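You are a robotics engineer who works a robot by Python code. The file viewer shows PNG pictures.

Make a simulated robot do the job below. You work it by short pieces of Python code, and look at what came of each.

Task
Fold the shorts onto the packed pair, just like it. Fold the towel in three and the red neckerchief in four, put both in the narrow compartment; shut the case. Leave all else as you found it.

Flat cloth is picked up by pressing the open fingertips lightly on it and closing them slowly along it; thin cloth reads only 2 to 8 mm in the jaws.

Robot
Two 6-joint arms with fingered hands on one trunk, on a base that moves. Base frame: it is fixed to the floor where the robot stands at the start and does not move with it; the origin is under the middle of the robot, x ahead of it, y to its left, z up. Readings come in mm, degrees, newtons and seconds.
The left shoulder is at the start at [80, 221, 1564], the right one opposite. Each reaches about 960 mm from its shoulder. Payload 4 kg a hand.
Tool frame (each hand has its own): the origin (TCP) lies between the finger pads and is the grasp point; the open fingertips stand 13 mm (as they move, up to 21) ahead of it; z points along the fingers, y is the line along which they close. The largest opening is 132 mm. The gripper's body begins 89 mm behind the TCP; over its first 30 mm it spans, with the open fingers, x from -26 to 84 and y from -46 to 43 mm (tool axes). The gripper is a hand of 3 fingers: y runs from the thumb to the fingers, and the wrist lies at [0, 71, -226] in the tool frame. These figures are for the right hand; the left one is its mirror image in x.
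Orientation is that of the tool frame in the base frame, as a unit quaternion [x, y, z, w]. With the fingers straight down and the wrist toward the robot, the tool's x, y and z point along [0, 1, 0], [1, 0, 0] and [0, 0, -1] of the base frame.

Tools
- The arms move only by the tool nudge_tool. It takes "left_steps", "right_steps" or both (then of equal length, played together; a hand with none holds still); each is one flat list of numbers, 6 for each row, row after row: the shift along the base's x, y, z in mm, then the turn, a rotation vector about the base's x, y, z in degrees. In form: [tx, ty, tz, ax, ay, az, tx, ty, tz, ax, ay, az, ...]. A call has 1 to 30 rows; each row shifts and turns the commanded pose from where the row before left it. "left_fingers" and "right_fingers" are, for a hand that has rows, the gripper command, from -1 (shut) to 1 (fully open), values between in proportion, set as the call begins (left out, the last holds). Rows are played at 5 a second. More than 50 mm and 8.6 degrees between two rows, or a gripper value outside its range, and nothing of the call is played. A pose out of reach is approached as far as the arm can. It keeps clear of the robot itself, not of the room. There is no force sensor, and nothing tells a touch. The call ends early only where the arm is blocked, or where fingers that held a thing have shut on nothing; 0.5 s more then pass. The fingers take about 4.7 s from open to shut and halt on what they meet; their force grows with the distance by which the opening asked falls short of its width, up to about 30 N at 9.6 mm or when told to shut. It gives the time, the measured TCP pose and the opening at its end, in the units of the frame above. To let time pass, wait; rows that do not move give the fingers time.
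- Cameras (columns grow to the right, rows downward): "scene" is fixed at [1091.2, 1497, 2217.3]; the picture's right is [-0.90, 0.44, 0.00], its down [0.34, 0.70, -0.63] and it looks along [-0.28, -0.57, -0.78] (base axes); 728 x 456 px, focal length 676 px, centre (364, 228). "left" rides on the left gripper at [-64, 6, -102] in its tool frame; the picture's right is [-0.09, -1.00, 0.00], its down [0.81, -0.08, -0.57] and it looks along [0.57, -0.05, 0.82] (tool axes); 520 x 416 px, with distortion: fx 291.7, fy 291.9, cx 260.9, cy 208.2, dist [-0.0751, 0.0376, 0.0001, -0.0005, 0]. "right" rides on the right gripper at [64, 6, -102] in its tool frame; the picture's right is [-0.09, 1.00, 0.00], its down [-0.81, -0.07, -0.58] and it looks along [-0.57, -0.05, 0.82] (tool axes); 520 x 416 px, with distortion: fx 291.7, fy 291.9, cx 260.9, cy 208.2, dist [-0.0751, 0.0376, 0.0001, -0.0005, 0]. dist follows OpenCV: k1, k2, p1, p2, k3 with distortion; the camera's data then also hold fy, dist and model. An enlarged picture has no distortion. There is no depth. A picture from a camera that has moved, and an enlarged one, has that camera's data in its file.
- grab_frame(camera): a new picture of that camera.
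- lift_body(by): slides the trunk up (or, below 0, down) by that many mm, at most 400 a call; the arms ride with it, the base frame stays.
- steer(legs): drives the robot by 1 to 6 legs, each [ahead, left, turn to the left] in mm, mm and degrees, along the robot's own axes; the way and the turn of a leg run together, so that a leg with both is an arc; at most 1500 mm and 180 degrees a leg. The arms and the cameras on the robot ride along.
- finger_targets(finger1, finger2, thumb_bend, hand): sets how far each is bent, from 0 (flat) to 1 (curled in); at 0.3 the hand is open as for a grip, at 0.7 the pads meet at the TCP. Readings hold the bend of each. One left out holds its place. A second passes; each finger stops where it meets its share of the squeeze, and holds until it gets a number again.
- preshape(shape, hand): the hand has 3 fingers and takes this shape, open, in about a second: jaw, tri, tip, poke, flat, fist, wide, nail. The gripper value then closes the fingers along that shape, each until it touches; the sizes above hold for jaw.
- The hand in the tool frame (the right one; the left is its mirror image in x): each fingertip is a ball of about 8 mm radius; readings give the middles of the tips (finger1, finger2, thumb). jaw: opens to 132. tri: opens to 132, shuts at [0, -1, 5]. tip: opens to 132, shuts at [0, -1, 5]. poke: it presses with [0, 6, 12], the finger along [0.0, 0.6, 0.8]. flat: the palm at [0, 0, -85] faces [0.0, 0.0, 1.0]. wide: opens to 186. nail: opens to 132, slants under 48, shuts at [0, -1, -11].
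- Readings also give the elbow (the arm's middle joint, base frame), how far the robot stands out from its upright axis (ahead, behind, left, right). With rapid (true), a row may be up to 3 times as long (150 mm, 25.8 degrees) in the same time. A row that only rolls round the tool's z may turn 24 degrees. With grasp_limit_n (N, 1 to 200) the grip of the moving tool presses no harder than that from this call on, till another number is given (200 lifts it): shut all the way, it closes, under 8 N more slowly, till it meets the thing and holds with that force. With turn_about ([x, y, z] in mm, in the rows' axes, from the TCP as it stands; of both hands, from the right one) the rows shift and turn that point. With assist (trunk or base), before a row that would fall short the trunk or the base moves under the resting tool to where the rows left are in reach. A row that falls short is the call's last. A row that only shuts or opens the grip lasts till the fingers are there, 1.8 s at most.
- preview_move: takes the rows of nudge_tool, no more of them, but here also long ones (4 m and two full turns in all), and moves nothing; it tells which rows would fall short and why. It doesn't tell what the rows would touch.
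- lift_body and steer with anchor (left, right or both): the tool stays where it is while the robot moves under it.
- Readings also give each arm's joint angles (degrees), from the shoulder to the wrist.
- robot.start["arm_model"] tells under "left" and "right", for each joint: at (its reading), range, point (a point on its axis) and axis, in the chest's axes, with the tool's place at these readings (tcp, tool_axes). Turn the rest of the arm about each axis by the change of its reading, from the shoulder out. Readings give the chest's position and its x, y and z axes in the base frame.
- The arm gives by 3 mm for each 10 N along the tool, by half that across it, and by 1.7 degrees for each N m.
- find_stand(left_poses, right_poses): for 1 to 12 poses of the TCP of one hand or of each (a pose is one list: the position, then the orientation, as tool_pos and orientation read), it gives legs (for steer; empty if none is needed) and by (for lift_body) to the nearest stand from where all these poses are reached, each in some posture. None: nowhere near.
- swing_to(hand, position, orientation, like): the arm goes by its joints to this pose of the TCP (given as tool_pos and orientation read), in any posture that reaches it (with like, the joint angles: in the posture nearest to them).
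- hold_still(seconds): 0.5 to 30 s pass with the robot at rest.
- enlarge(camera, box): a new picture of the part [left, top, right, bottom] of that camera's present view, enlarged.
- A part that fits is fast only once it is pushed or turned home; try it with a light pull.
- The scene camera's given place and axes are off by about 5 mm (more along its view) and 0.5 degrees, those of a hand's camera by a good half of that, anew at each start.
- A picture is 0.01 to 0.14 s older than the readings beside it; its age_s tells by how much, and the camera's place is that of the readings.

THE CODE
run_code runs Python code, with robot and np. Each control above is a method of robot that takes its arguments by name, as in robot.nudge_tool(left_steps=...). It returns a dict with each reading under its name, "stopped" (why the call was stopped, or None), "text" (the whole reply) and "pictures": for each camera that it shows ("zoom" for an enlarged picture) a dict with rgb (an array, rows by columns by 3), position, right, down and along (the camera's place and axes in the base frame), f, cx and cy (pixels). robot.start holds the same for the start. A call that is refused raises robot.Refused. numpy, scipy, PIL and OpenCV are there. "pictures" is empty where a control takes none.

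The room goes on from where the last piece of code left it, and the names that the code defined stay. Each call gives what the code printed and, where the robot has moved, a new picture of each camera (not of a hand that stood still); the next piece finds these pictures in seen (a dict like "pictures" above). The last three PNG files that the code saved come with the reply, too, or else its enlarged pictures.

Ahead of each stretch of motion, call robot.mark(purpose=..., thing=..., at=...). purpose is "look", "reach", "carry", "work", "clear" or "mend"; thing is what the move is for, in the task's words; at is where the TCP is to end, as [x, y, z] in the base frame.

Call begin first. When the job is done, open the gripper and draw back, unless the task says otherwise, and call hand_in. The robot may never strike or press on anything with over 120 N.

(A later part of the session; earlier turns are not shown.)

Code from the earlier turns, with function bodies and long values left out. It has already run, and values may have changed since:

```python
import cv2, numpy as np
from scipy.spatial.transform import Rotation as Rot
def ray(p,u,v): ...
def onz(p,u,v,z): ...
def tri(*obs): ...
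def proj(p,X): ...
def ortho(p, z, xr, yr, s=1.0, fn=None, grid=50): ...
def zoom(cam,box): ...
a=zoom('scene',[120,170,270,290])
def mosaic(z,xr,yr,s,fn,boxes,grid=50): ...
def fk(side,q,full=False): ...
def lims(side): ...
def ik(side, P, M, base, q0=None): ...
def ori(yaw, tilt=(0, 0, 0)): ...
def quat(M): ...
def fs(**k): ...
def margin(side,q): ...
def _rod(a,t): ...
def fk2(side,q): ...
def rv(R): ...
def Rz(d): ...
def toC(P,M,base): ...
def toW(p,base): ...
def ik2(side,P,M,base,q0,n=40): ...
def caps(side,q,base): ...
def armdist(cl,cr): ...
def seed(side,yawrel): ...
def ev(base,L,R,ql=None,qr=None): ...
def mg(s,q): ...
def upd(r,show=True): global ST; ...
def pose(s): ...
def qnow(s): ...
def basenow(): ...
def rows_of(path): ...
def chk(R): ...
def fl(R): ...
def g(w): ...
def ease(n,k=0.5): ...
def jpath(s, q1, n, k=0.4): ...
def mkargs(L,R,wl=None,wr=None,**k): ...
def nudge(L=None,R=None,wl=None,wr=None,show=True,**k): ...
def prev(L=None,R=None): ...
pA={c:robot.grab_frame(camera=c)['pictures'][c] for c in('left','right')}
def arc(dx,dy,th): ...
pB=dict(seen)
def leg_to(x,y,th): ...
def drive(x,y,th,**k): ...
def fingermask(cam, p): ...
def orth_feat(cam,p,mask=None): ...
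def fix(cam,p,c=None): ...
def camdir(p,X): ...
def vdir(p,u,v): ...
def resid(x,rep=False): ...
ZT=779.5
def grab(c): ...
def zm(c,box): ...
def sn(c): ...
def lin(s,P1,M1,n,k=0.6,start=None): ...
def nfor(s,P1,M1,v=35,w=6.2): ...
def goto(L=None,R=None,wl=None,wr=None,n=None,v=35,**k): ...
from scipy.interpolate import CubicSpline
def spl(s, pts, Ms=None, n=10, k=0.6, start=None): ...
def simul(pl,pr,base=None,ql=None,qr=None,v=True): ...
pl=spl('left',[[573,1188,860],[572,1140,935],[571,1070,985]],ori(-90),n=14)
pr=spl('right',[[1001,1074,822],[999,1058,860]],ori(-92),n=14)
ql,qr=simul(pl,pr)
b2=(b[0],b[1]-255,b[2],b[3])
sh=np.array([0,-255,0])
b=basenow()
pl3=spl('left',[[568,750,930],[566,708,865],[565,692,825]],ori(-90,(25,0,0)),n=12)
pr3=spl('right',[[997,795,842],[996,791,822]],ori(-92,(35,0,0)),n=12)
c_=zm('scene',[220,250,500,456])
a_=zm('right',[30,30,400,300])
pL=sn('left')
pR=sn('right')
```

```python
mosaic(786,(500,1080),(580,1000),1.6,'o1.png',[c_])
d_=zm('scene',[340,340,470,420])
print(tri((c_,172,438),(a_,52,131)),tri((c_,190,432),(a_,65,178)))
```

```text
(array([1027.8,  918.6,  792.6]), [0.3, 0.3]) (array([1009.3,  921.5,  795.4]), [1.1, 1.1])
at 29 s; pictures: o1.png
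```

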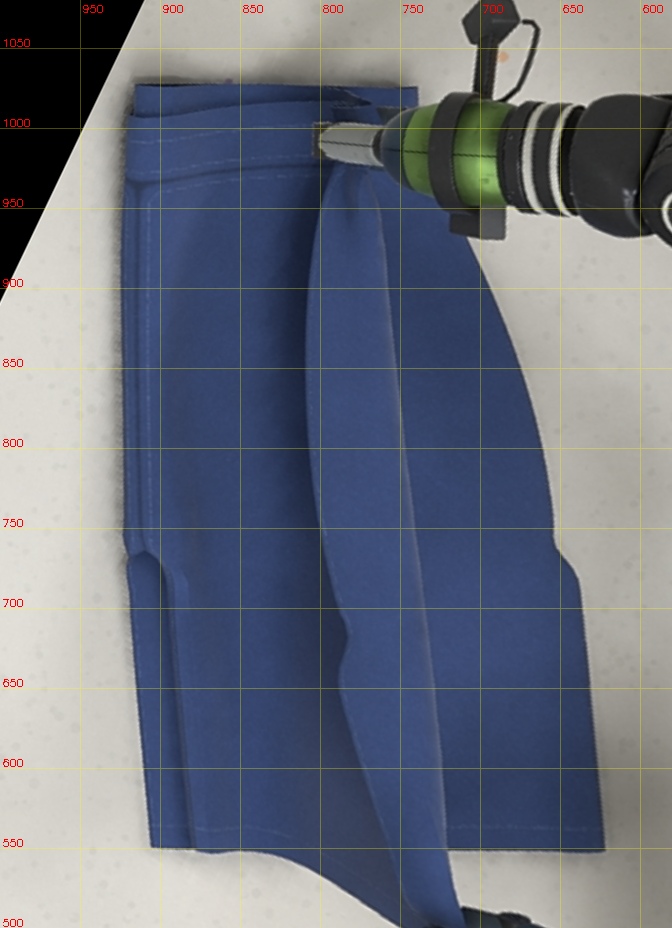

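```python
pl=lin('left',[570,941,1048],ori(-90,(20,0,0)),8);pr=lin('right',[1000,938,940],ori(-92),8)
ql,qr=simul(pl,pr)
pl2=spl('left',[[569,880,1003],[567,780,903],[565,692,816]],[ori(-90,(20,0,0)),ori(-90,(15,0,0)),ori(-90,(8,0,0))],n=16,start=pl[-1])
pr2=spl('right',[[1000,902,915],[999,848,862],[998,800,816]],ori(-92,(8,0,0)),n=16,start=pr[-1])
simul(pl2,pr2,None,ql,qr)
prev(rows_of(pl+pl2[1:]),rows_of(pr+pr2[1:]))
```

```text
err 0.0 gap 167 margins [ 3. 25.] end q [ -30.    18.6  117.9  -51.9  -96.3 -141.3] [  6.8  53.4  43.   26.5 -66.1 136.3]
err 0.1 gap 69 margins [12. 25.] end q [ -59.7   -0.7  105.1  -49.3 -102.9  -98. ] [ 18.4  27.5  66.6  39.5 -65.6 121.6]
every row is in reach
left fingertips at the last pose, as now bent (base frame): [[553.0, 686.0, 810.0], [577.0, 687.0, 810.0], [565.0, 703.0, 814.0]]
right fingertips at the last pose, as now bent (base frame): [[1010.0, 794.0, 810.0], [986.0, 795.0, 810.0], [998.0, 809.0, 814.0]]
at 29 s; pictures: scene
```

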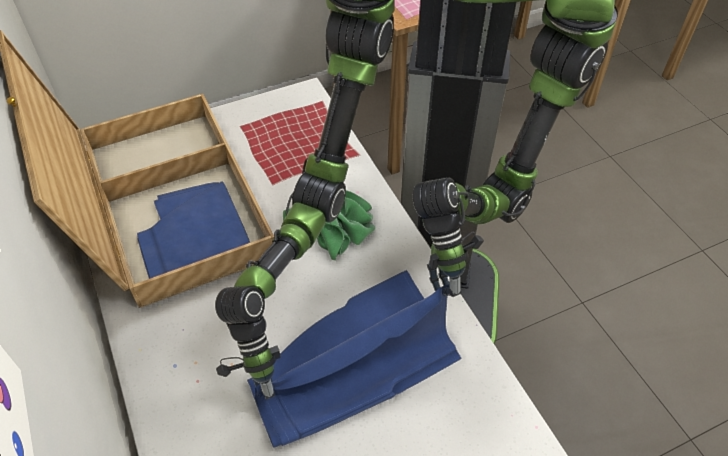

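```python
robot.mark(purpose='mend',thing='shorts',at=[570,941,1048])
nudge(rows_of(pl),rows_of(pr))
c_=zm('scene',[220,250,560,456])
```

```text
t 31.3 stopped None base [326.7, 426.6, 55.3] chest z 1355.8
  left [569.8, 941.2, 1048.5] w 0.0 q [-30.1, 18.1, 0.0, 119.4, -52.3, -96.7, -141.7] tips [[-12.0, 7.4, 4.4], [11.9, 6.2, 4.7], [0.8, -10.1, 3.9]]
  right [999.1, 938.1, 939.7] w 1.4 q [6.6, 52.0, 0.0, 46.4, 26.4, -67.7, 137.2] tips [[11.7, 7.2, 5.0], [-11.4, 6.9, 5.0], [0.0, -8.1, 3.3]]
at 32 s; pictures: scene, right, left, 131_zoom.png
```

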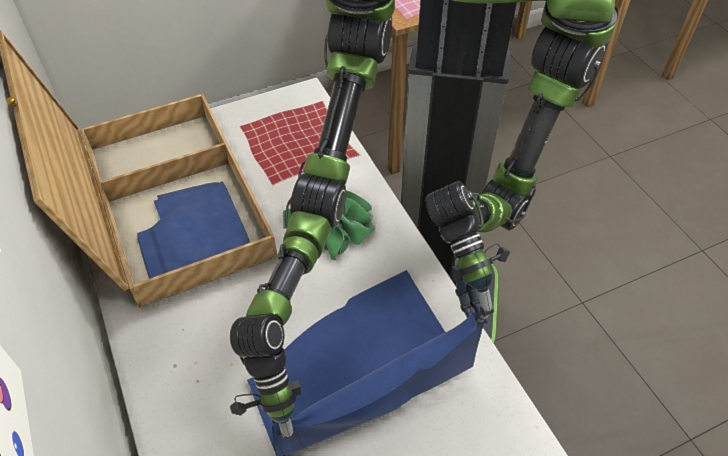

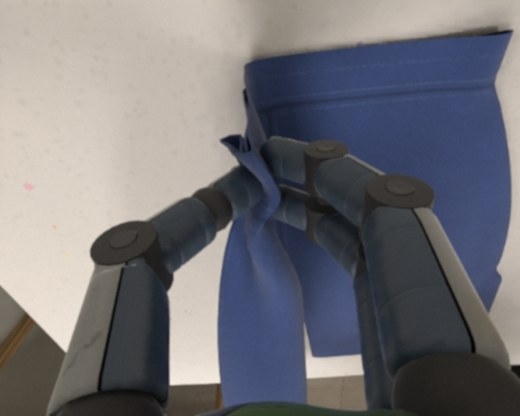

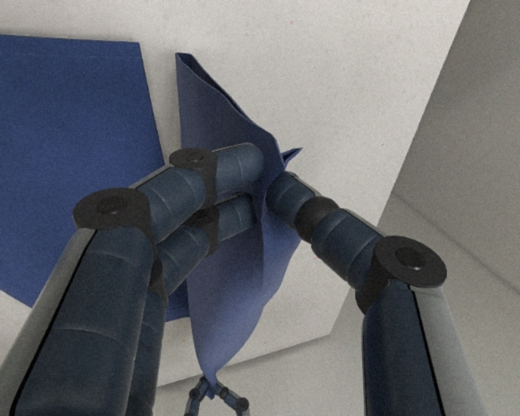

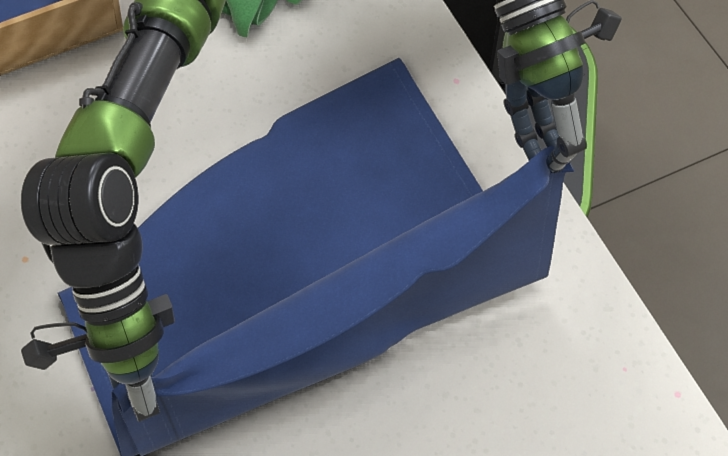

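```python
pL=sn('left');pR=sn('right')
print(onz(c_,399,58,784),onz(c_,57,293,788),onz(pR,513,31,788),onz(pL,139,43,784),tri((pL,178,54),(c_,548,276)))
pl2=spl('left',[[569,905,1012],[568,800,915],[566,695,817]],[ori(-90,(20,0,0)),ori(-90,(15,0,0)),ori(-90,(8,0,0))],n=18)
pr2=spl('right',[[1000,914,920],[1000,855,866],[1000,803,817]],ori(-92,(8,0,0)),n=18)
simul(pl2,pr2)
robot.mark(purpose='work',thing='shorts',at=[566,695,817])
nudge(rows_of(pl2),rows_of(pr2))
c_=zm('scene',[220,250,500,456])
mosaic(788,(500,1080),(560,1000),1.6,'o1.png',[c_])
```

```text
[547.8 622.1 784. ] [1026.4  740.6  788. ] [1025.6  739.3  788. ] [549.  904.4 784. ] (array([549.5, 947.9, 798.5]), [9.6, 9.6])
err 0.1 gap 71 margins [12. 25.] end q [ -59.2   -0.5  105.1  -49.3 -102.6  -98.5] [ 18.2  28.2  65.7  39.5 -65.4 121.6]
t 37.4 stopped None base [326.8, 426.6, 55.3] chest z 1355.8
  left [566.8, 695.1, 816.4] w 0.0 q [-59.4, -0.8, 0.0, 105.6, -49.5, -103.0, -98.2] tips [[-12.0, 7.4, 4.4], [11.9, 6.2, 4.7], [0.8, -10.1, 3.9]]
  right [1000.7, 802.7, 816.8] w 1.3 q [18.0, 27.7, 0.0, 67.1, 39.2, -65.9, 122.0] tips [[11.7, 7.2, 5.0], [-11.4, 6.9, 5.0], [0.0, -8.1, 3.3]]
at 37 s; pictures: scene, right, left, o1.png
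```

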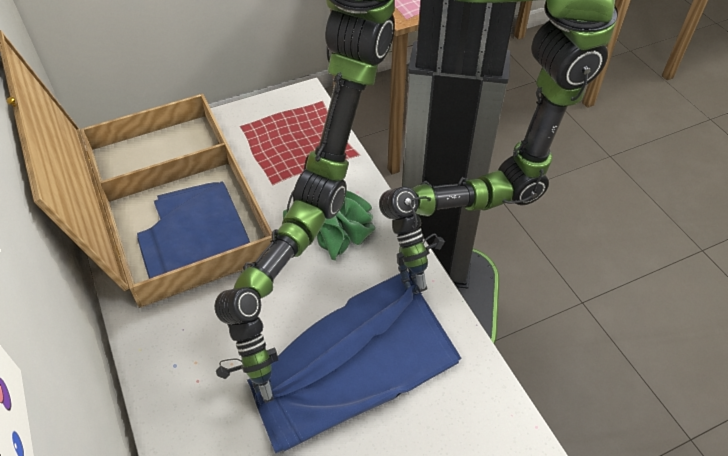

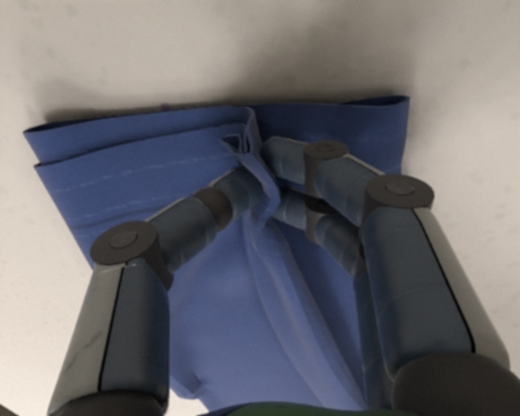

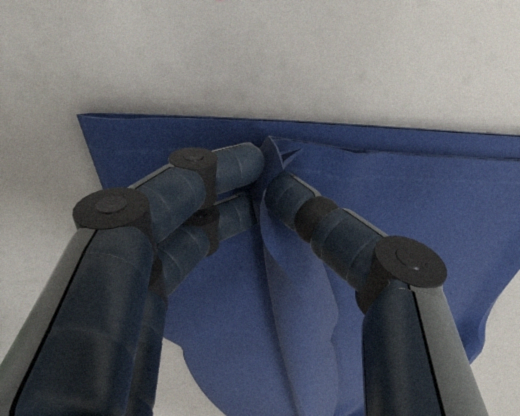

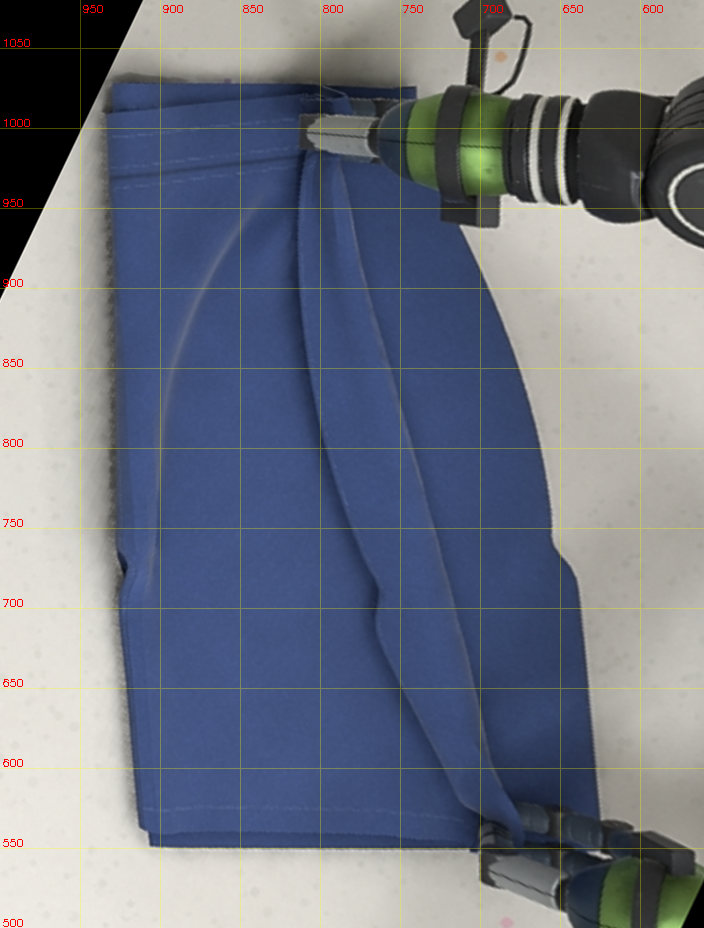

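```python
goto(L=([559,685,804],ori(-90,(-2,0,0))),R=([1004,791,805],ori(-92,(-2,0,0))),n=4)
Rw=np.zeros((8,6));Rw[1:7,1]=-3.0
nudge(Rw,Rw,wl=40,wr=40)
c_=zm('scene',[220,250,500,456])
mosaic(788,(500,1080),(560,1000),1.6,'o1.png',[c_])
```

```text
t 38.8 stopped None base [326.8, 426.6, 55.3] chest z 1355.9
  left [559.6, 685.6, 805.4] w 0.0 q [-55.0, -2.2, 0.0, 107.6, -39.2, -101.6, -99.8] tips [[-12.0, 7.4, 4.4], [11.9, 6.2, 4.7], [-0.4, -9.5, 3.9]]
  right [1002.7, 791.3, 805.9] w 1.3 q [16.1, 31.0, 0.0, 62.2, 30.0, -68.6, 126.0] tips [[11.7, 7.2, 5.0], [-11.4, 6.9, 5.0], [0.0, -8.1, 3.3]]
t 41.4 stopped None base [326.8, 426.6, 55.3] chest z 1355.8
  left [558.2, 667.0, 804.0] w 41.0 q [-57.9, -2.2, 0.0, 107.4, -39.3, -103.4, -97.6] tips [[-11.8, 28.1, 4.7], [12.2, 28.8, 4.9], [0.5, -29.2, 4.0]]
  right [1004.1, 773.3, 805.1] w 32.6 q [17.5, 29.0, 0.0, 65.4, 30.1, -70.2, 125.3] tips [[11.6, 22.7, 5.1], [-12.3, 22.8, 3.8], [0.8, -24.2, 4.0]]
at 42 s; pictures: scene, right, left, o1.png
```

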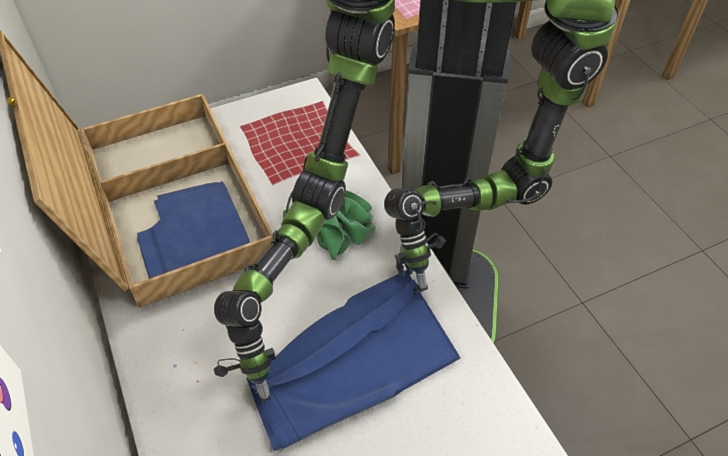

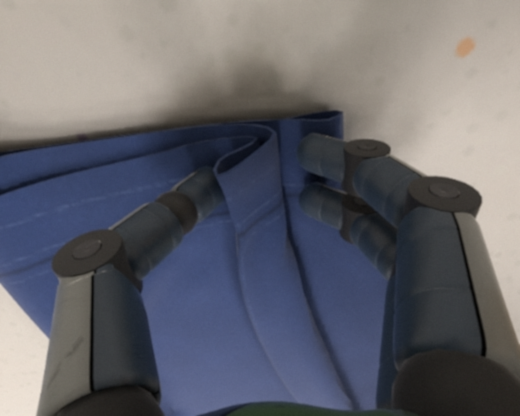

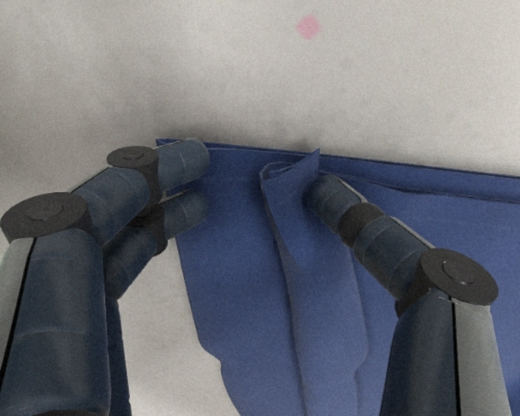

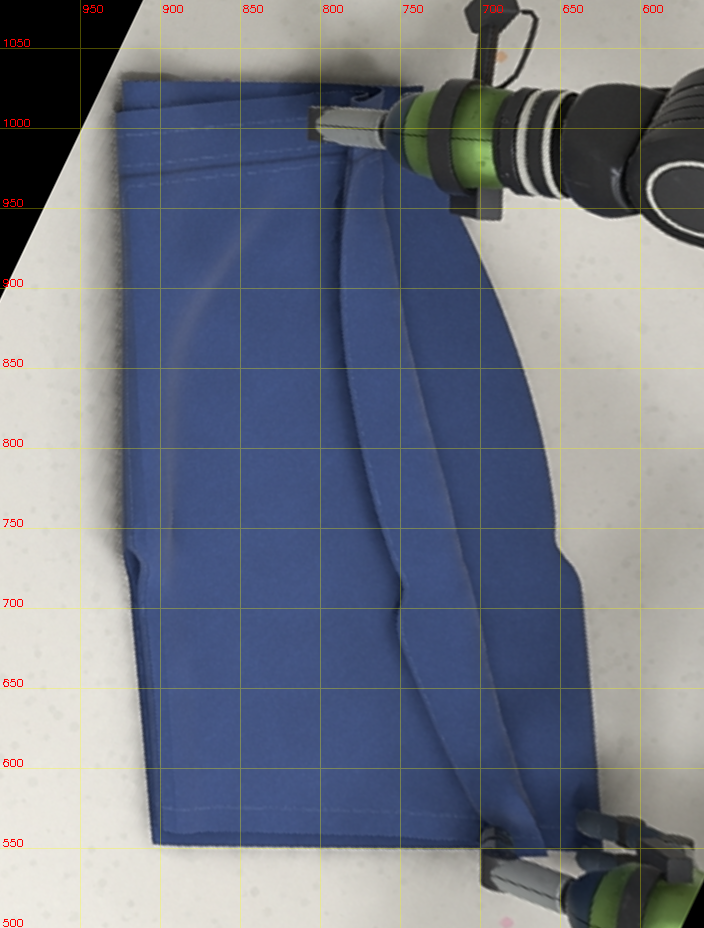

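```python
pl=lin('left',[572,592,803],None,8);pr=lin('right',[990,698,803],None,8)
simul(pl,pr)
nudge(rows_of(pl),rows_of(pr))
c_=zm('scene',[220,250,500,456])
mosaic(788,(500,1080),(560,1000),1.6,'o1.png',[c_])
```

```text
err 0.1 gap 23 margins [ 6. 38.] end q [ -68.6    1.8  102.5  -39.3 -109.4  -88.9] [ 23.5  19.9  78.6  31.5 -76.9 122.4]
t 43.7 stopped None base [326.8, 426.6, 55.3] chest z 1355.8
  left [571.4, 591.5, 802.7] w 41.0 q [-68.9, 1.4, 0.0, 103.2, -39.5, -109.8, -88.6] tips [[-11.8, 28.1, 4.7], [12.2, 28.8, 4.9], [0.5, -29.2, 4.0]]
  right [989.1, 697.9, 803.5] w 40.0 q [23.3, 19.4, 0.0, 80.0, 31.5, -77.4, 122.8] tips [[12.3, 27.8, 4.9], [-12.0, 28.0, 3.9], [-0.1, -29.5, 3.9]]
at 44 s; pictures: scene, right, left, o1.png
```

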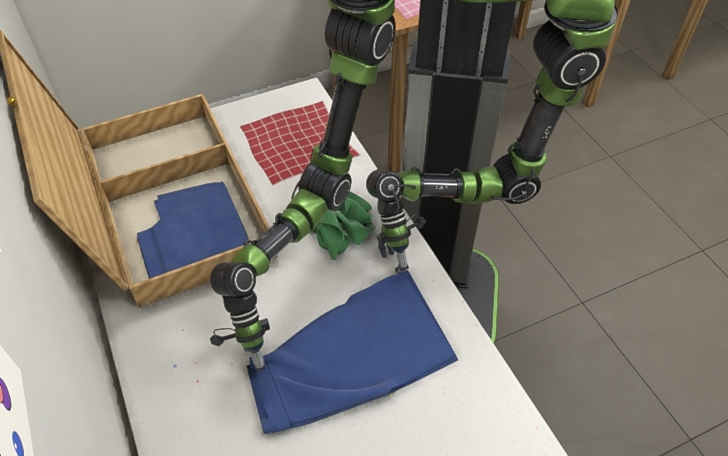

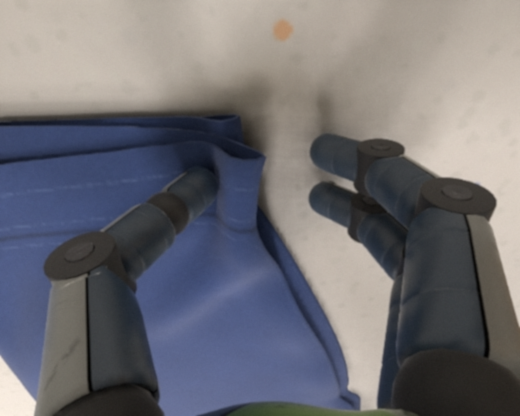

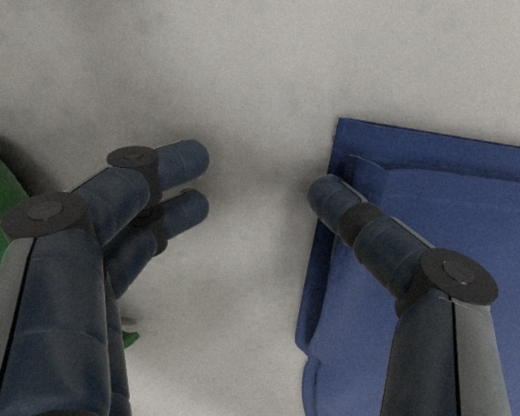

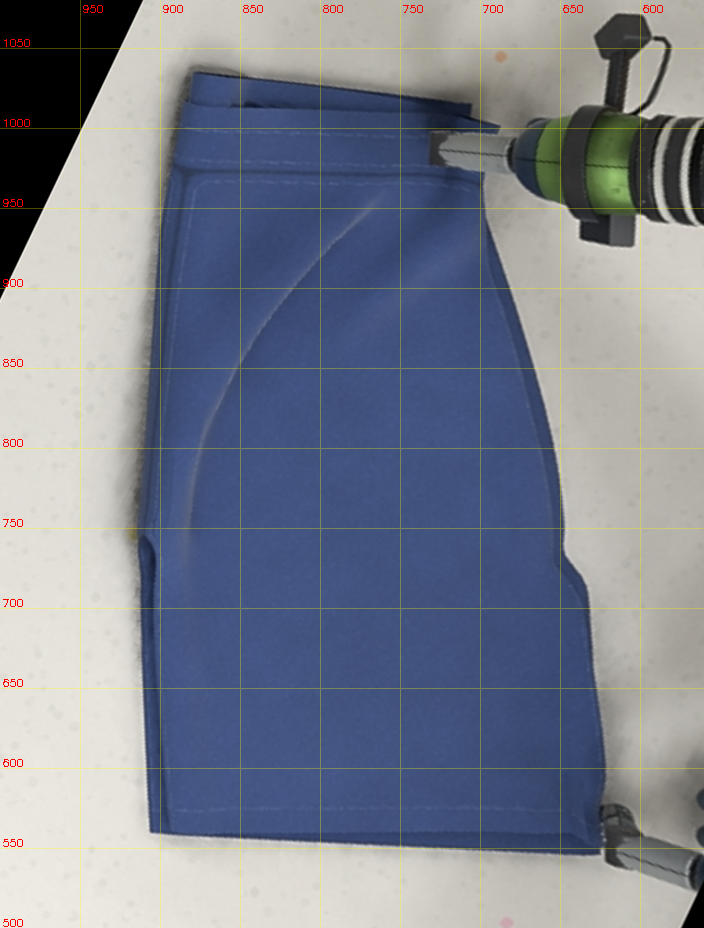

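```python
fa=fix('scene',a) if False else None
ca=zm('scene',[120,170,270,290]);cb=zm('scene',[60,80,260,210])
pAl=fix('left',pA['left']);pAr=fix('right',pA['right'])
print('case front-left top',tri((ca,665,251),(fix('right',pB['right']),473,0)))
print('case front-right top',tri((cb,512,49),(pAl,253,262),(pAr,170,107)))
print('case back-right top',tri((cb,87,172),(pAl,366,352)))
for nm,(u,v) in dict(FLtop=(665,251),BLtop=(128,447),FLin=(654,252),BLin=(132,435)).items():print(nm,onz(ca,u,v,870))
print('FLbot',onz(ca,677,332,ZT))
for nm,(u,v) in dict(FRtop=(512,49),FRin=(507,55),BRin=(95,176),divF=(589,222),divF2=(591,226),divB=(157,355),floorFR=(524,127),floorBR=(127,243)).items():print(nm,onz(cb,u,v,870 if 'floor' not in nm else 788))
for nm,(u,v) in dict(waist=(143,239),waistL=(190,412),fold=(470,43),foldL=(574,277),hem1=(207,117),hem2=(220,96)).items():print(nm,onz(ca,u,v,800),onz(ca,u,v,810))
for B,Bp in [((250,950,-12,1355),(400,460,-12,1355)),((260,900,-15,1355),(410,410,-15,1355)),((280,950,-20,1355),(420,460,-20,1355)),((250,900,-10,1400),(410,420,-10,1400))]:
    ql,qr,e,d=ev(B,([745,880,797],-180,(0,0,0)),([745,673,797],-180,(0,0,0)));print(B,ql,qr,round(e,1),round(d))
    ql1,qr1,e,d=ev(B,([745,880,1190],-180,(0,0,0)),([745,673,1190],-180,(0,0,0)),ql,qr);print('  up',ql1,qr1,round(e,1),round(d))
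    ql2,qr2,e2,d2=ev(Bp,([1110,385,1090],-180,(0,0,0)),([1110,178,1090],-180,(0,0,0)),ql,qr);print('  far',ql2,qr2,round(e2,1),round(d2))
    ql2,qr2,e2,d2=ev(Bp,([900,385,825],-180,(0,0,0)),([900,178,825],-180,(0,0,0)),ql,qr);print('  end',ql2,qr2,round(e2,1),round(d2))
```

```text
case front-left top (array([ 883.2,  649.9, 1139. ]), [3.4, 3.4])
case front-right top (array([ 826.8, -192.9,  821.6]), [29.2, 31.0, 4.2])
case back-right top (array([1200.4, -184. ,  866.6]), [0.7, 0.7])
FLtop [834.2 435.9 870. ]
BLtop [1195.7  438.4  870. ]
FLin [841.2 433.6 870. ]
BLin [1191.3  430.4  870. ]
FLbot [834.9 435.8 779.5]
FRtop [ 835.4 -179.   870. ]
FRin [ 841.7 -173.2  870. ]
BRin [1194.9 -170.8  870. ]
divF [842.8  57.1 870. ]
divF2 [842.8  62.3 870. ]
divB [1191.3   55.2  870. ]
floorFR [ 841.7 -172.6  788. ]
floorBR [1192.8 -175.5  788. ]
waist [1149.5  212.3  800. ] [1149.1  221.3  810. ]
waistL [1156.9  373.2  800. ] [1156.4  381.1  810. ]
fold [882.  130.3 800. ] [883.5 139.9 810. ]
foldL [886.4 375.2 800. ] [887.8 383.2 810. ]
hem1 [1079.5  118.5  800. ] [1079.6  128.2  810. ]
hem2 [1065.6  102.2  800. ] [1065.8  112.   810. ]
(250, 950, -12, 1355) [ -30.     3.4   99.8  -26.6  -73.3 -137.2] [ -5.6   2.1 101.3   4.6 -63.8 173.1] 0.0 97
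  up [ -29.9   41.2  123.4  -32.8 -127.8 -167. ] [  -5.6   40.6  125.1    5.1 -125.9  178.1] 0.0 97
  far [ -16.    46.4   83.9  -17.6  -93.8 -159. ] [ -7.4  49.9  76.7   3.  -86.9 176.3] 0.1 97
  end [ -30.     5.2  102.4  -26.1  -77.2 -139.2] [ -5.    3.6 104.3   4.8 -68.3 172.8] 0.0 97
(260, 900, -15, 1355) [ -22.3   -4.4  108.4  -24.1  -72.1 -141.9] [-16.1   2.1 101.3  -0.8 -63.6 181.2] 0.0 97
  up [ -22.2   38.4  133.   -32.  -133.1 -173. ] [ -16.1   40.6  125.1   -0.9 -125.9  180.4] 0.0 97
  far [  -8.7   41.1   94.9  -15.1  -98.3 -163.6] [-15.3  50.   76.6  -0.1 -86.8 180.2] 0.1 97
  end [ -22.4   -2.6  111.3  -23.6  -76.4 -143.7] [-15.4   3.5 104.4  -0.3 -68.1 180.4] 0.0 97
(280, 950, -20, 1355) [ -25.8   -4.8  108.8  -28.3  -75.7 -134.2] [-14.    2.5 100.9   4.3 -63.7 173.5] 0.0 97
  up [ -25.7   38.3  133.5  -39.7 -134.1 -171.8] [ -14.    40.8  124.6    4.8 -125.6  178.2] 0.1 97
  far [  -8.5   40.2   96.6  -18.1 -100.1 -160.6] [-15.7  51.8  72.9   2.8 -84.9 176.5] 0.0 97
  end [ -24.7   -1.9  110.5  -27.3  -79.3 -137.4] [-13.5   5.5 102.    4.5 -67.9 173.4] 0.0 97
(250, 900, -10, 1400) [ -26.1   -0.6   96.8  -24.7  -64.5 -139.5] [-10.8   0.1  96.1  -0.6 -56.3 180.9] 0.0 97
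  up [ -26.    32.7  128.7  -27.1 -124.3 -166.9] [ -10.7   33.   127.9   -0.5 -121.1  180.3] 0.0 97
  far [ -15.    40.1   87.6  -15.7  -90.6 -160.5] [ -9.   43.4  81.2   0.6 -84.8 179.2] 0.1 97
  end [ -28.4    0.4  100.4  -25.1  -69.6 -139.4] [ -8.5  -0.5 101.4   1.1 -61.1 178.3] 0.0 97
at 44 s; pictures: 143_zoom.png, 144_zoom.png
```

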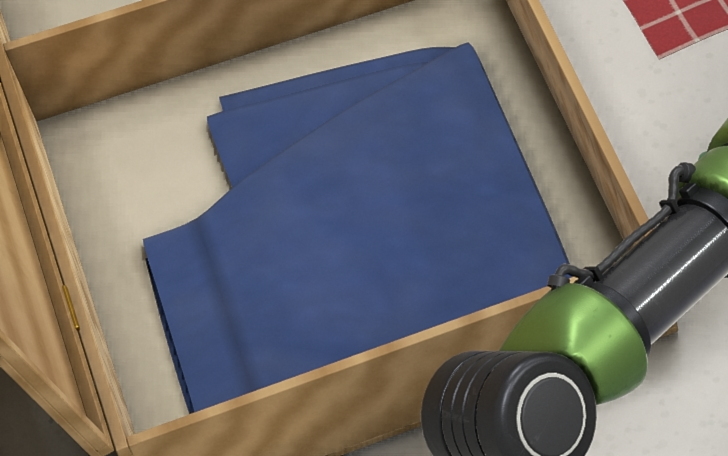

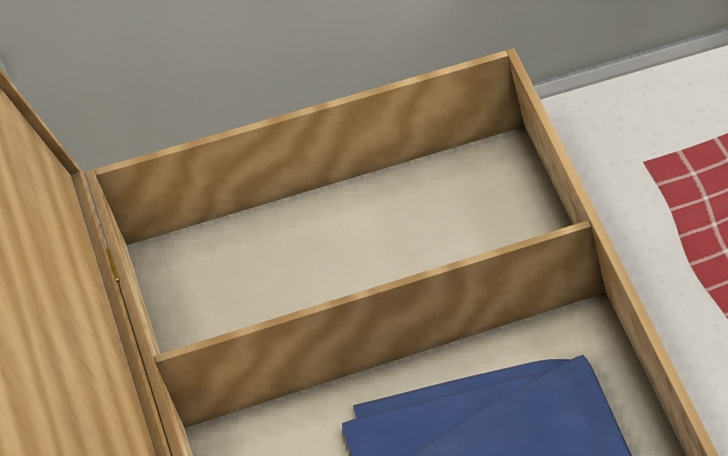

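```python
B2=(250,930,-10,1476)
ql,qr,e,d=ev(B2,([745,880,797],-176,(0,0,0)),([745,675,797],-167,(0,0,0)));print(ql,qr,round(e,1),round(d))
ql1,qr1,e,d=ev(B2,([790,880,1155],-176,(0,0,0)),([790,675,1155],-167,(0,0,0)),ql,qr);print('up',ql1,qr1,round(e,1),round(d))
Bp=(420,430,-10,1476)
for P in ([1150,1150],[1150,1060],[905,825]):
    ql2,qr2,e2,d2=ev(Bp,([P[0],378,P[1]],-176,(0,0,0)),([P[0],173,P[1]],-167,(0,0,0)),ql,qr);print(P,ql2,qr2,round(e2,1),round(d2))
ql,qr,e,d=ev(B2,([745,880,915],-176,(0,0,0)),([745,675,915],-167,(0,0,0)));print(ql,qr,round(e,1),round(d))
robot.mark(purpose='clear',thing='shorts',at=[571,591,923])
upd(robot.lift_body(by=120))
pl=jpath('left',ql,16);pr=jpath('right',qr,16)
L=rows_of(pl);R=rows_of(pr);print(chk(L),chk(R));simul(pl,pr)
for a_,b_ in list(zip(pl,pr))[::4]:print(a_[0],b_[0])
```

```text
[ -30.2    4.2   78.6  -32.4  -56.5 -124. ] [ -4.2   2.   81.2  16.6 -46.1 153.7] 0.1 95
up [ -26.3   23.5  115.8  -25.4 -105.3 -154.1] [  -4.8   23.   116.7   11.8 -101.1  168.2] 0.0 95
[1150, 1150] [ -15.6   44.1   76.9  -18.6  -85.3 -154.8] [ -6.2  47.3  70.6  10.9 -79.5 165. ] 0.0 95
[1150, 1060] [ -15.6   39.    70.4  -19.2  -74.4 -151. ] [ -6.2  42.7  63.7  11.5 -68.2 162.7] 0.0 95
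[905, 825] [ -31.3    2.4   85.5  -31.3  -61.4 -126. ] [ -3.8  -0.4  88.6  15.8 -51.1 155. ] 0.0 95
[ -30.1    3.1   99.7  -27.7  -73.9 -135. ] [ -4.2   1.  102.1  13.1 -65.4 159.8] 0.0 95
t 45.8 stopped None base [326.8, 426.6, 55.3] chest z 1475.8
  left [572.3, 591.8, 921.9] w 41.0 q [-68.8, 1.5, 0.0, 103.0, -39.5, -109.6, -88.6] tips [[-11.8, 28.1, 4.7], [12.2, 28.8, 4.9], [0.5, -29.2, 4.0]]
  right [989.5, 697.6, 922.4] w 40.0 q [23.3, 19.4, 0.0, 79.8, 31.5, -77.3, 122.8] tips [[12.3, 27.8, 4.9], [-12.0, 28.0, 3.9], [-0.1, -29.5, 3.9]]
(np.float64(20.506370270493374), np.float64(1.6055642915891282)) (np.float64(17.841330801670974), np.float64(0.7600892498088897))
err 0.1 gap 23 margins [ 6. 12.] end q [ -30.1    3.1   99.7  -27.7  -73.9 -135. ] [ -4.2   1.  102.1  13.1 -65.4 159.8]
[572.3 591.8 921.9] [989.5 697.6 922.4]
[585.9 638.6 918.6] [942.  721.4 917.1]
[595.  710.8 916. ] [877.  746.1 913.3]
[591.4 791.6 915.9] [812.3 762.5 914. ]
[579.1 855.4 917.8] [765.3 769.8 917.8]
at 46 s; pictures: scene, right, left
```

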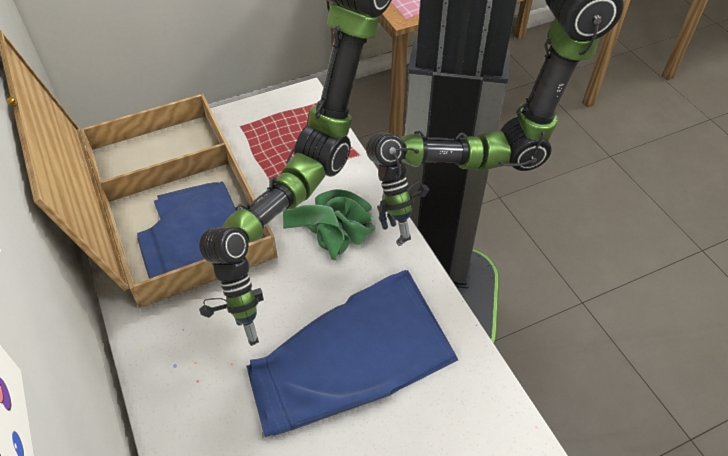

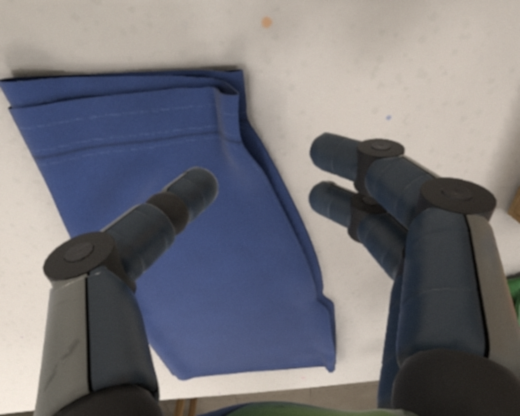

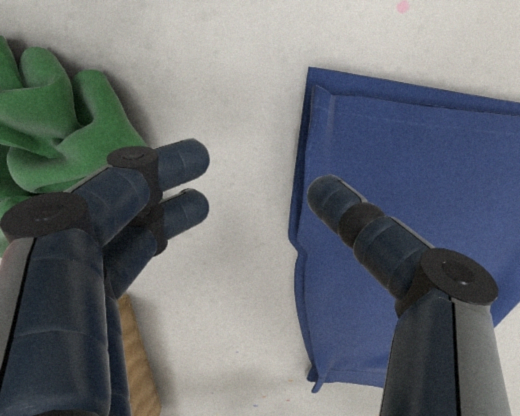

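```python
tw_l1=sn('left');tw_s=zm('scene',[268,180,389,270]);sh_s=zm('scene',[220,250,500,456])
pl=jpath('left',ql,10);pr=jpath('right',qr,10)
L=rows_of(pl);R=rows_of(pr);print(chk(L),chk(R))
robot.mark(purpose='reach',thing='shorts',at=[745,880,797])
nudge(L,R,wl=64,wr=64)
drive(250,930,-10)
mosaic(786,(500,1080),(560,1000),1.5,'o1.png',[sh_s])
```

```text
(np.float64(32.586147252870354), np.float64(2.5600048253427867)) (np.float64(28.521438732976204), np.float64(1.213717020640583))
t 48.5 stopped None base [326.8, 426.6, 55.3] chest z 1475.8
  left [578.2, 855.4, 918.9] w 63.3 q [-30.0, 2.5, 0.0, 101.0, -27.7, -74.2, -135.1] tips [[-13.2, 40.8, 4.5], [11.5, 40.4, 5.3], [0.0, -40.9, 4.4]]
  right [765.0, 769.9, 919.3] w 63.4 q [-4.7, 0.7, 0.0, 103.1, 12.8, -65.7, 160.2] tips [[12.4, 40.1, 4.6], [-11.6, 40.2, 4.4], [-0.3, -41.2, 4.0]]
t 51.6 stopped None base [246.8, 943.1, -9.6] chest z 1475.8
  left [740.6, 903.0, 918.6] w 63.3 q [-30.1, 2.4, 0.0, 101.1, -27.8, -74.2, -135.0] tips [[-13.2, 40.8, 4.5], [11.5, 40.4, 5.3], [0.0, -40.9, 4.4]]
  right [743.9, 697.7, 919.2] w 63.4 q [-4.7, 0.7, 0.0, 103.1, 12.9, -65.7, 160.2] tips [[12.4, 40.1, 4.6], [-11.6, 40.2, 4.4], [-0.3, -41.2, 4.0]]
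at 52 s; pictures: scene, right, left, o1.png
```

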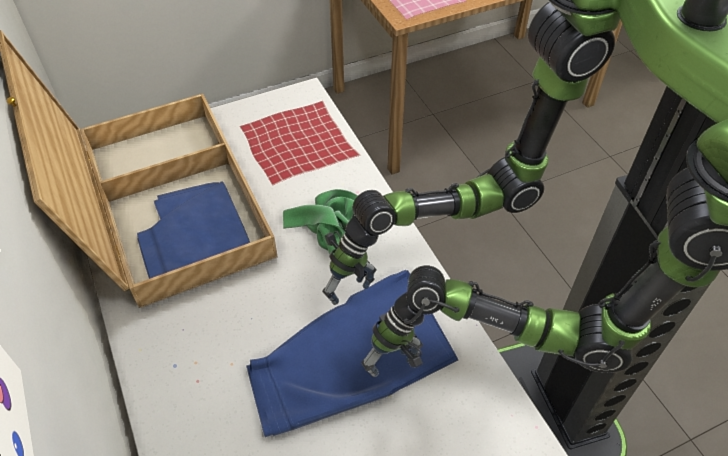

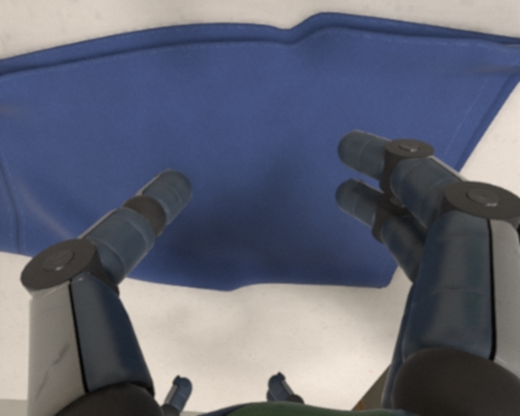

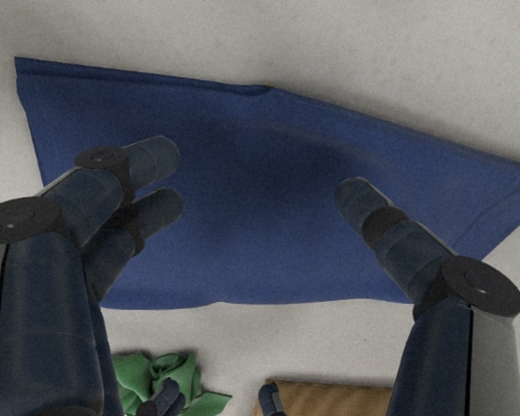

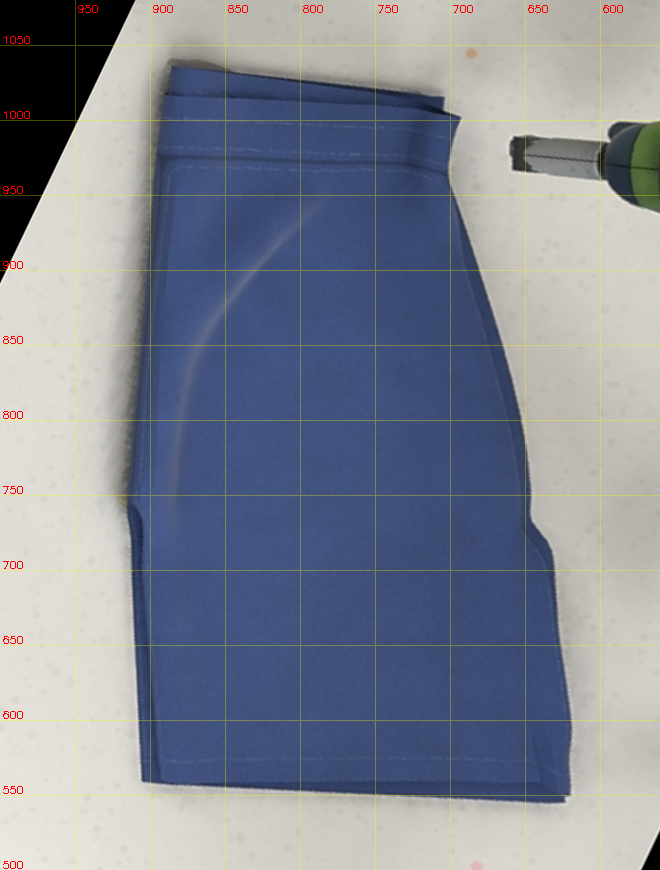

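```python
tw_l2=sn('left');tw_l2z=zm('left',[90,330,250,416])
ML=ori(-177,(0,0.7,0));MR=ori(-168,(0,0.7,0))
pl=spl('left',[[752,886,850],[756,880,808],[756,880,795.5]],ML,n=9,k=0.9);pr=spl('right',[[742,681,850],[742,676,808],[742,676,795.5]],MR,n=9,k=0.9)
simul(pl,pr)
nudge(rows_of(pl),rows_of(pr))
```

```text
err 0.1 gap 94 margins [37. 12.] end q [ -30.3    8.    73.3  -31.7  -55.  -124.8] [ -2.2   2.5  80.   17.1 -46.3 152.9]
t 53.8 stopped None base [246.5, 942.7, -9.6] chest z 1476.1
  left [754.7, 878.4, 797.9] w 63.4 q [-30.9, 8.0, 0.0, 73.9, -32.3, -55.6, -124.5] tips [[-13.2, 40.8, 4.5], [11.5, 40.4, 5.3], [0.0, -40.9, 4.4]]
  right [741.5, 674.2, 797.9] w 63.6 q [-1.6, 2.1, 0.0, 81.1, 17.6, -46.8, 152.2] tips [[12.4, 40.1, 4.6], [-11.6, 40.2, 4.4], [-0.3, -41.2, 4.0]]
at 54 s; pictures: scene, right, left, 152_zoom.png
```

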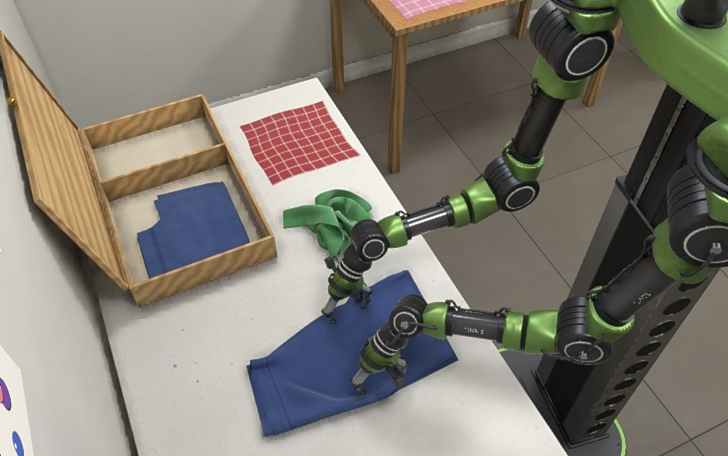

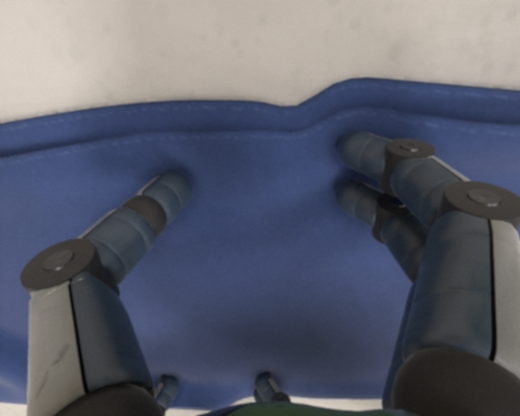

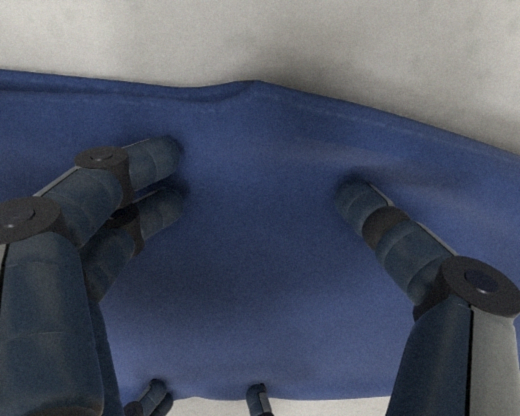

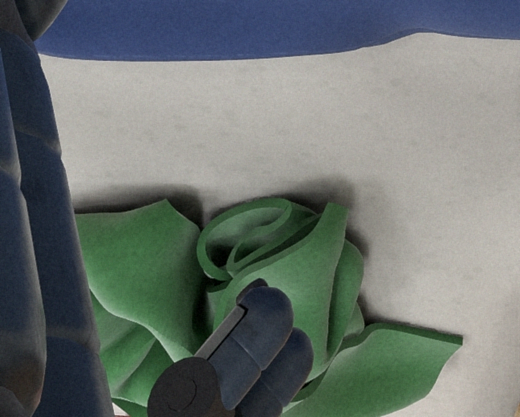

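```python
Z=np.zeros((3,6))
nudge(Z,Z,wl=0,wr=0)
a_=zm('left',[170,60,350,230]);b_=zm('right',[170,60,350,230])
```

```text
t 57.7 stopped None base [246.6, 942.7, -9.6] chest z 1475.8
  left [755.2, 877.2, 798.3] w 3.9 q [-30.9, 8.1, 0.0, 73.9, -32.2, -55.6, -124.5] tips [[-12.3, 6.6, 4.5], [12.4, 6.6, 4.7], [0.1, -12.5, 4.2]]
  right [742.4, 674.4, 798.5] w 7.5 q [-1.6, 2.2, 0.0, 81.1, 17.6, -46.8, 152.2] tips [[12.4, 5.8, 4.3], [-11.8, 8.4, 5.1], [0.5, -14.6, 2.8]]
at 58 s; pictures: scene, right, left, 156_zoom.png, 157_zoom.png
```

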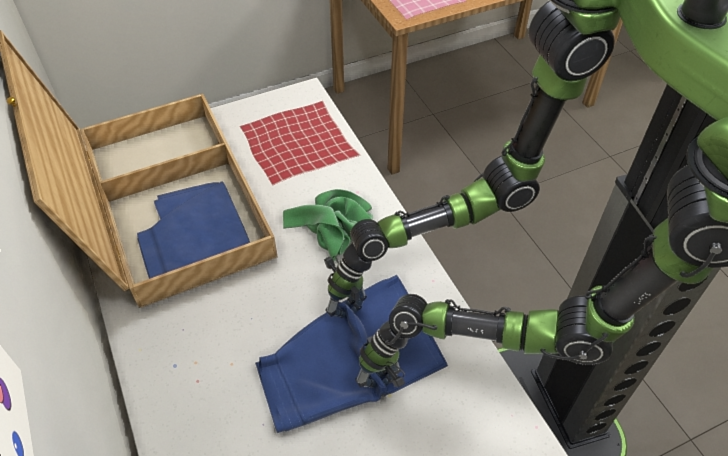

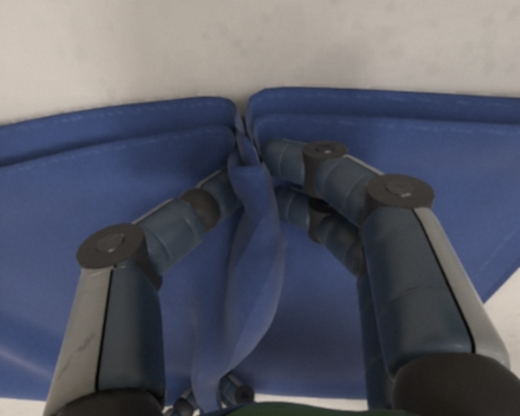

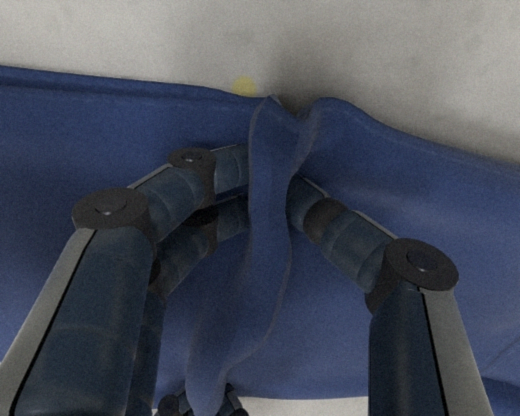

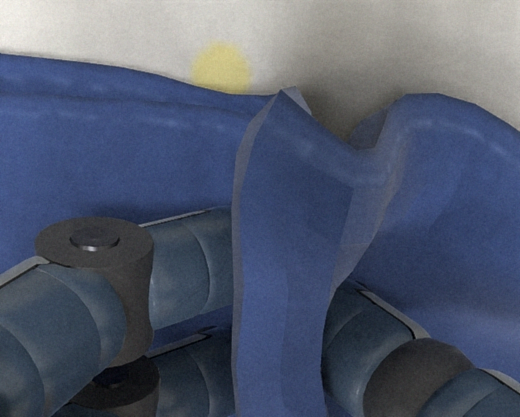

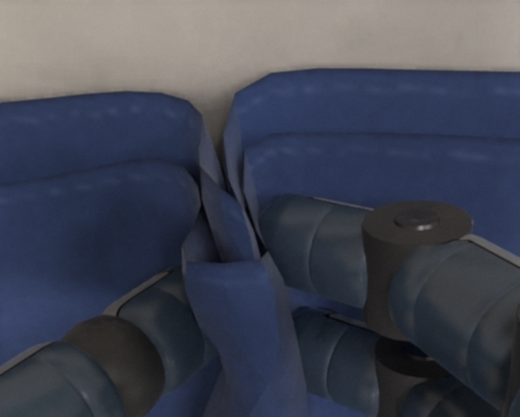

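```python
robot.mark(purpose='carry',thing='shorts',at=[905,370,825])
goto(L=([757,879,930],ori(-177)),R=([749,675,930],ori(-168)),n=8)
c_=zm('scene',[220,230,500,456])
```

```text
t 59.9 stopped None base [246.5, 942.7, -9.6] chest z 1475.8
  left [756.5, 879.7, 926.9] w 3.8 q [-30.6, 6.4, 0.0, 97.6, -27.1, -74.3, -136.5] tips [[-12.3, 6.6, 4.5], [12.4, 6.6, 4.7], [0.1, -12.5, 4.2]]
  right [748.2, 674.9, 926.4] w 7.4 q [-1.9, 2.1, 0.0, 102.8, 13.4, -67.5, 159.9] tips [[12.4, 5.8, 4.3], [-11.3, 8.0, 3.5], [0.5, -14.6, 2.8]]
at 60 s; pictures: scene, right, left, 160_zoom.png
```

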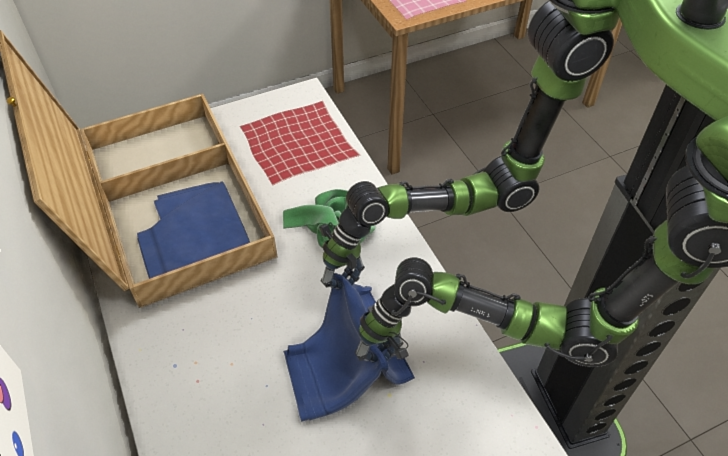

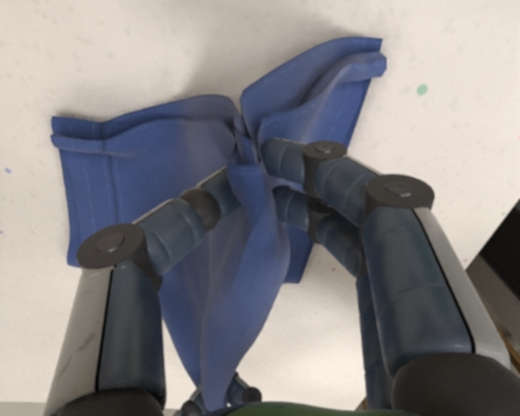

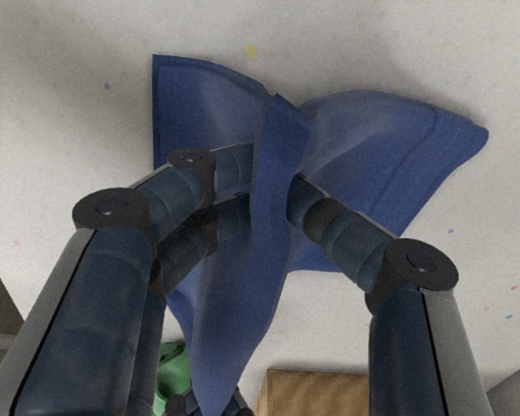

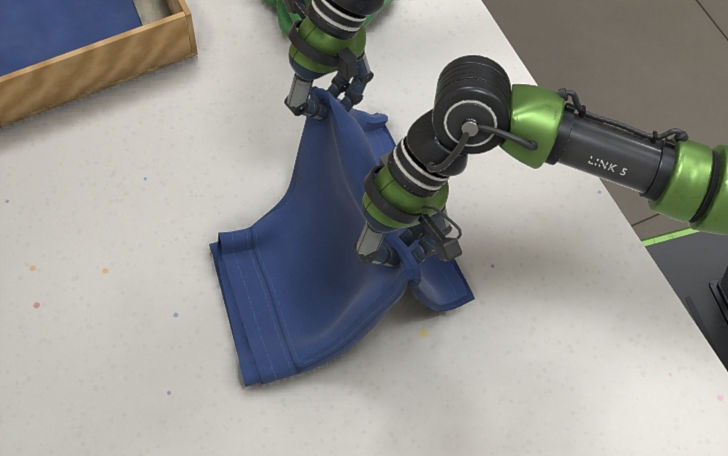

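```python
pl=spl('left',[[765,880,1040],[820,878,1135],[920,875,1165]],ori(-177),n=14);pr=spl('right',[[762,674,1040],[820,671,1135],[920,668,1165]],ori(-168),n=14)
simul(pl,pr)
nudge(rows_of(pl),rows_of(pr))
c_=zm('scene',[120,170,400,420])
```

```text
err 0.0 gap 95 margins [16.  5.] end q [ -19.9   39.1   88.8  -20.2  -92.6 -154.9] [ -3.7  39.8  87.4  11.4 -88.8 165.9]
t 63.3 stopped None base [246.5, 942.7, -9.6] chest z 1475.8
  left [920.1, 874.7, 1165.6] w 3.8 q [-20.3, 39.1, 0.0, 89.8, -20.2, -93.4, -155.1] tips [[-12.3, 6.6, 4.5], [12.4, 6.6, 4.7], [0.1, -12.5, 4.2]]
  right [920.4, 668.6, 1166.1] w 7.4 q [-3.6, 39.4, 0.0, 89.3, 11.1, -89.7, 166.2] tips [[12.4, 5.8, 4.3], [-11.3, 8.0, 3.5], [0.5, -14.6, 2.8]]
at 64 s; pictures: scene, right, left, 163_zoom.png
```

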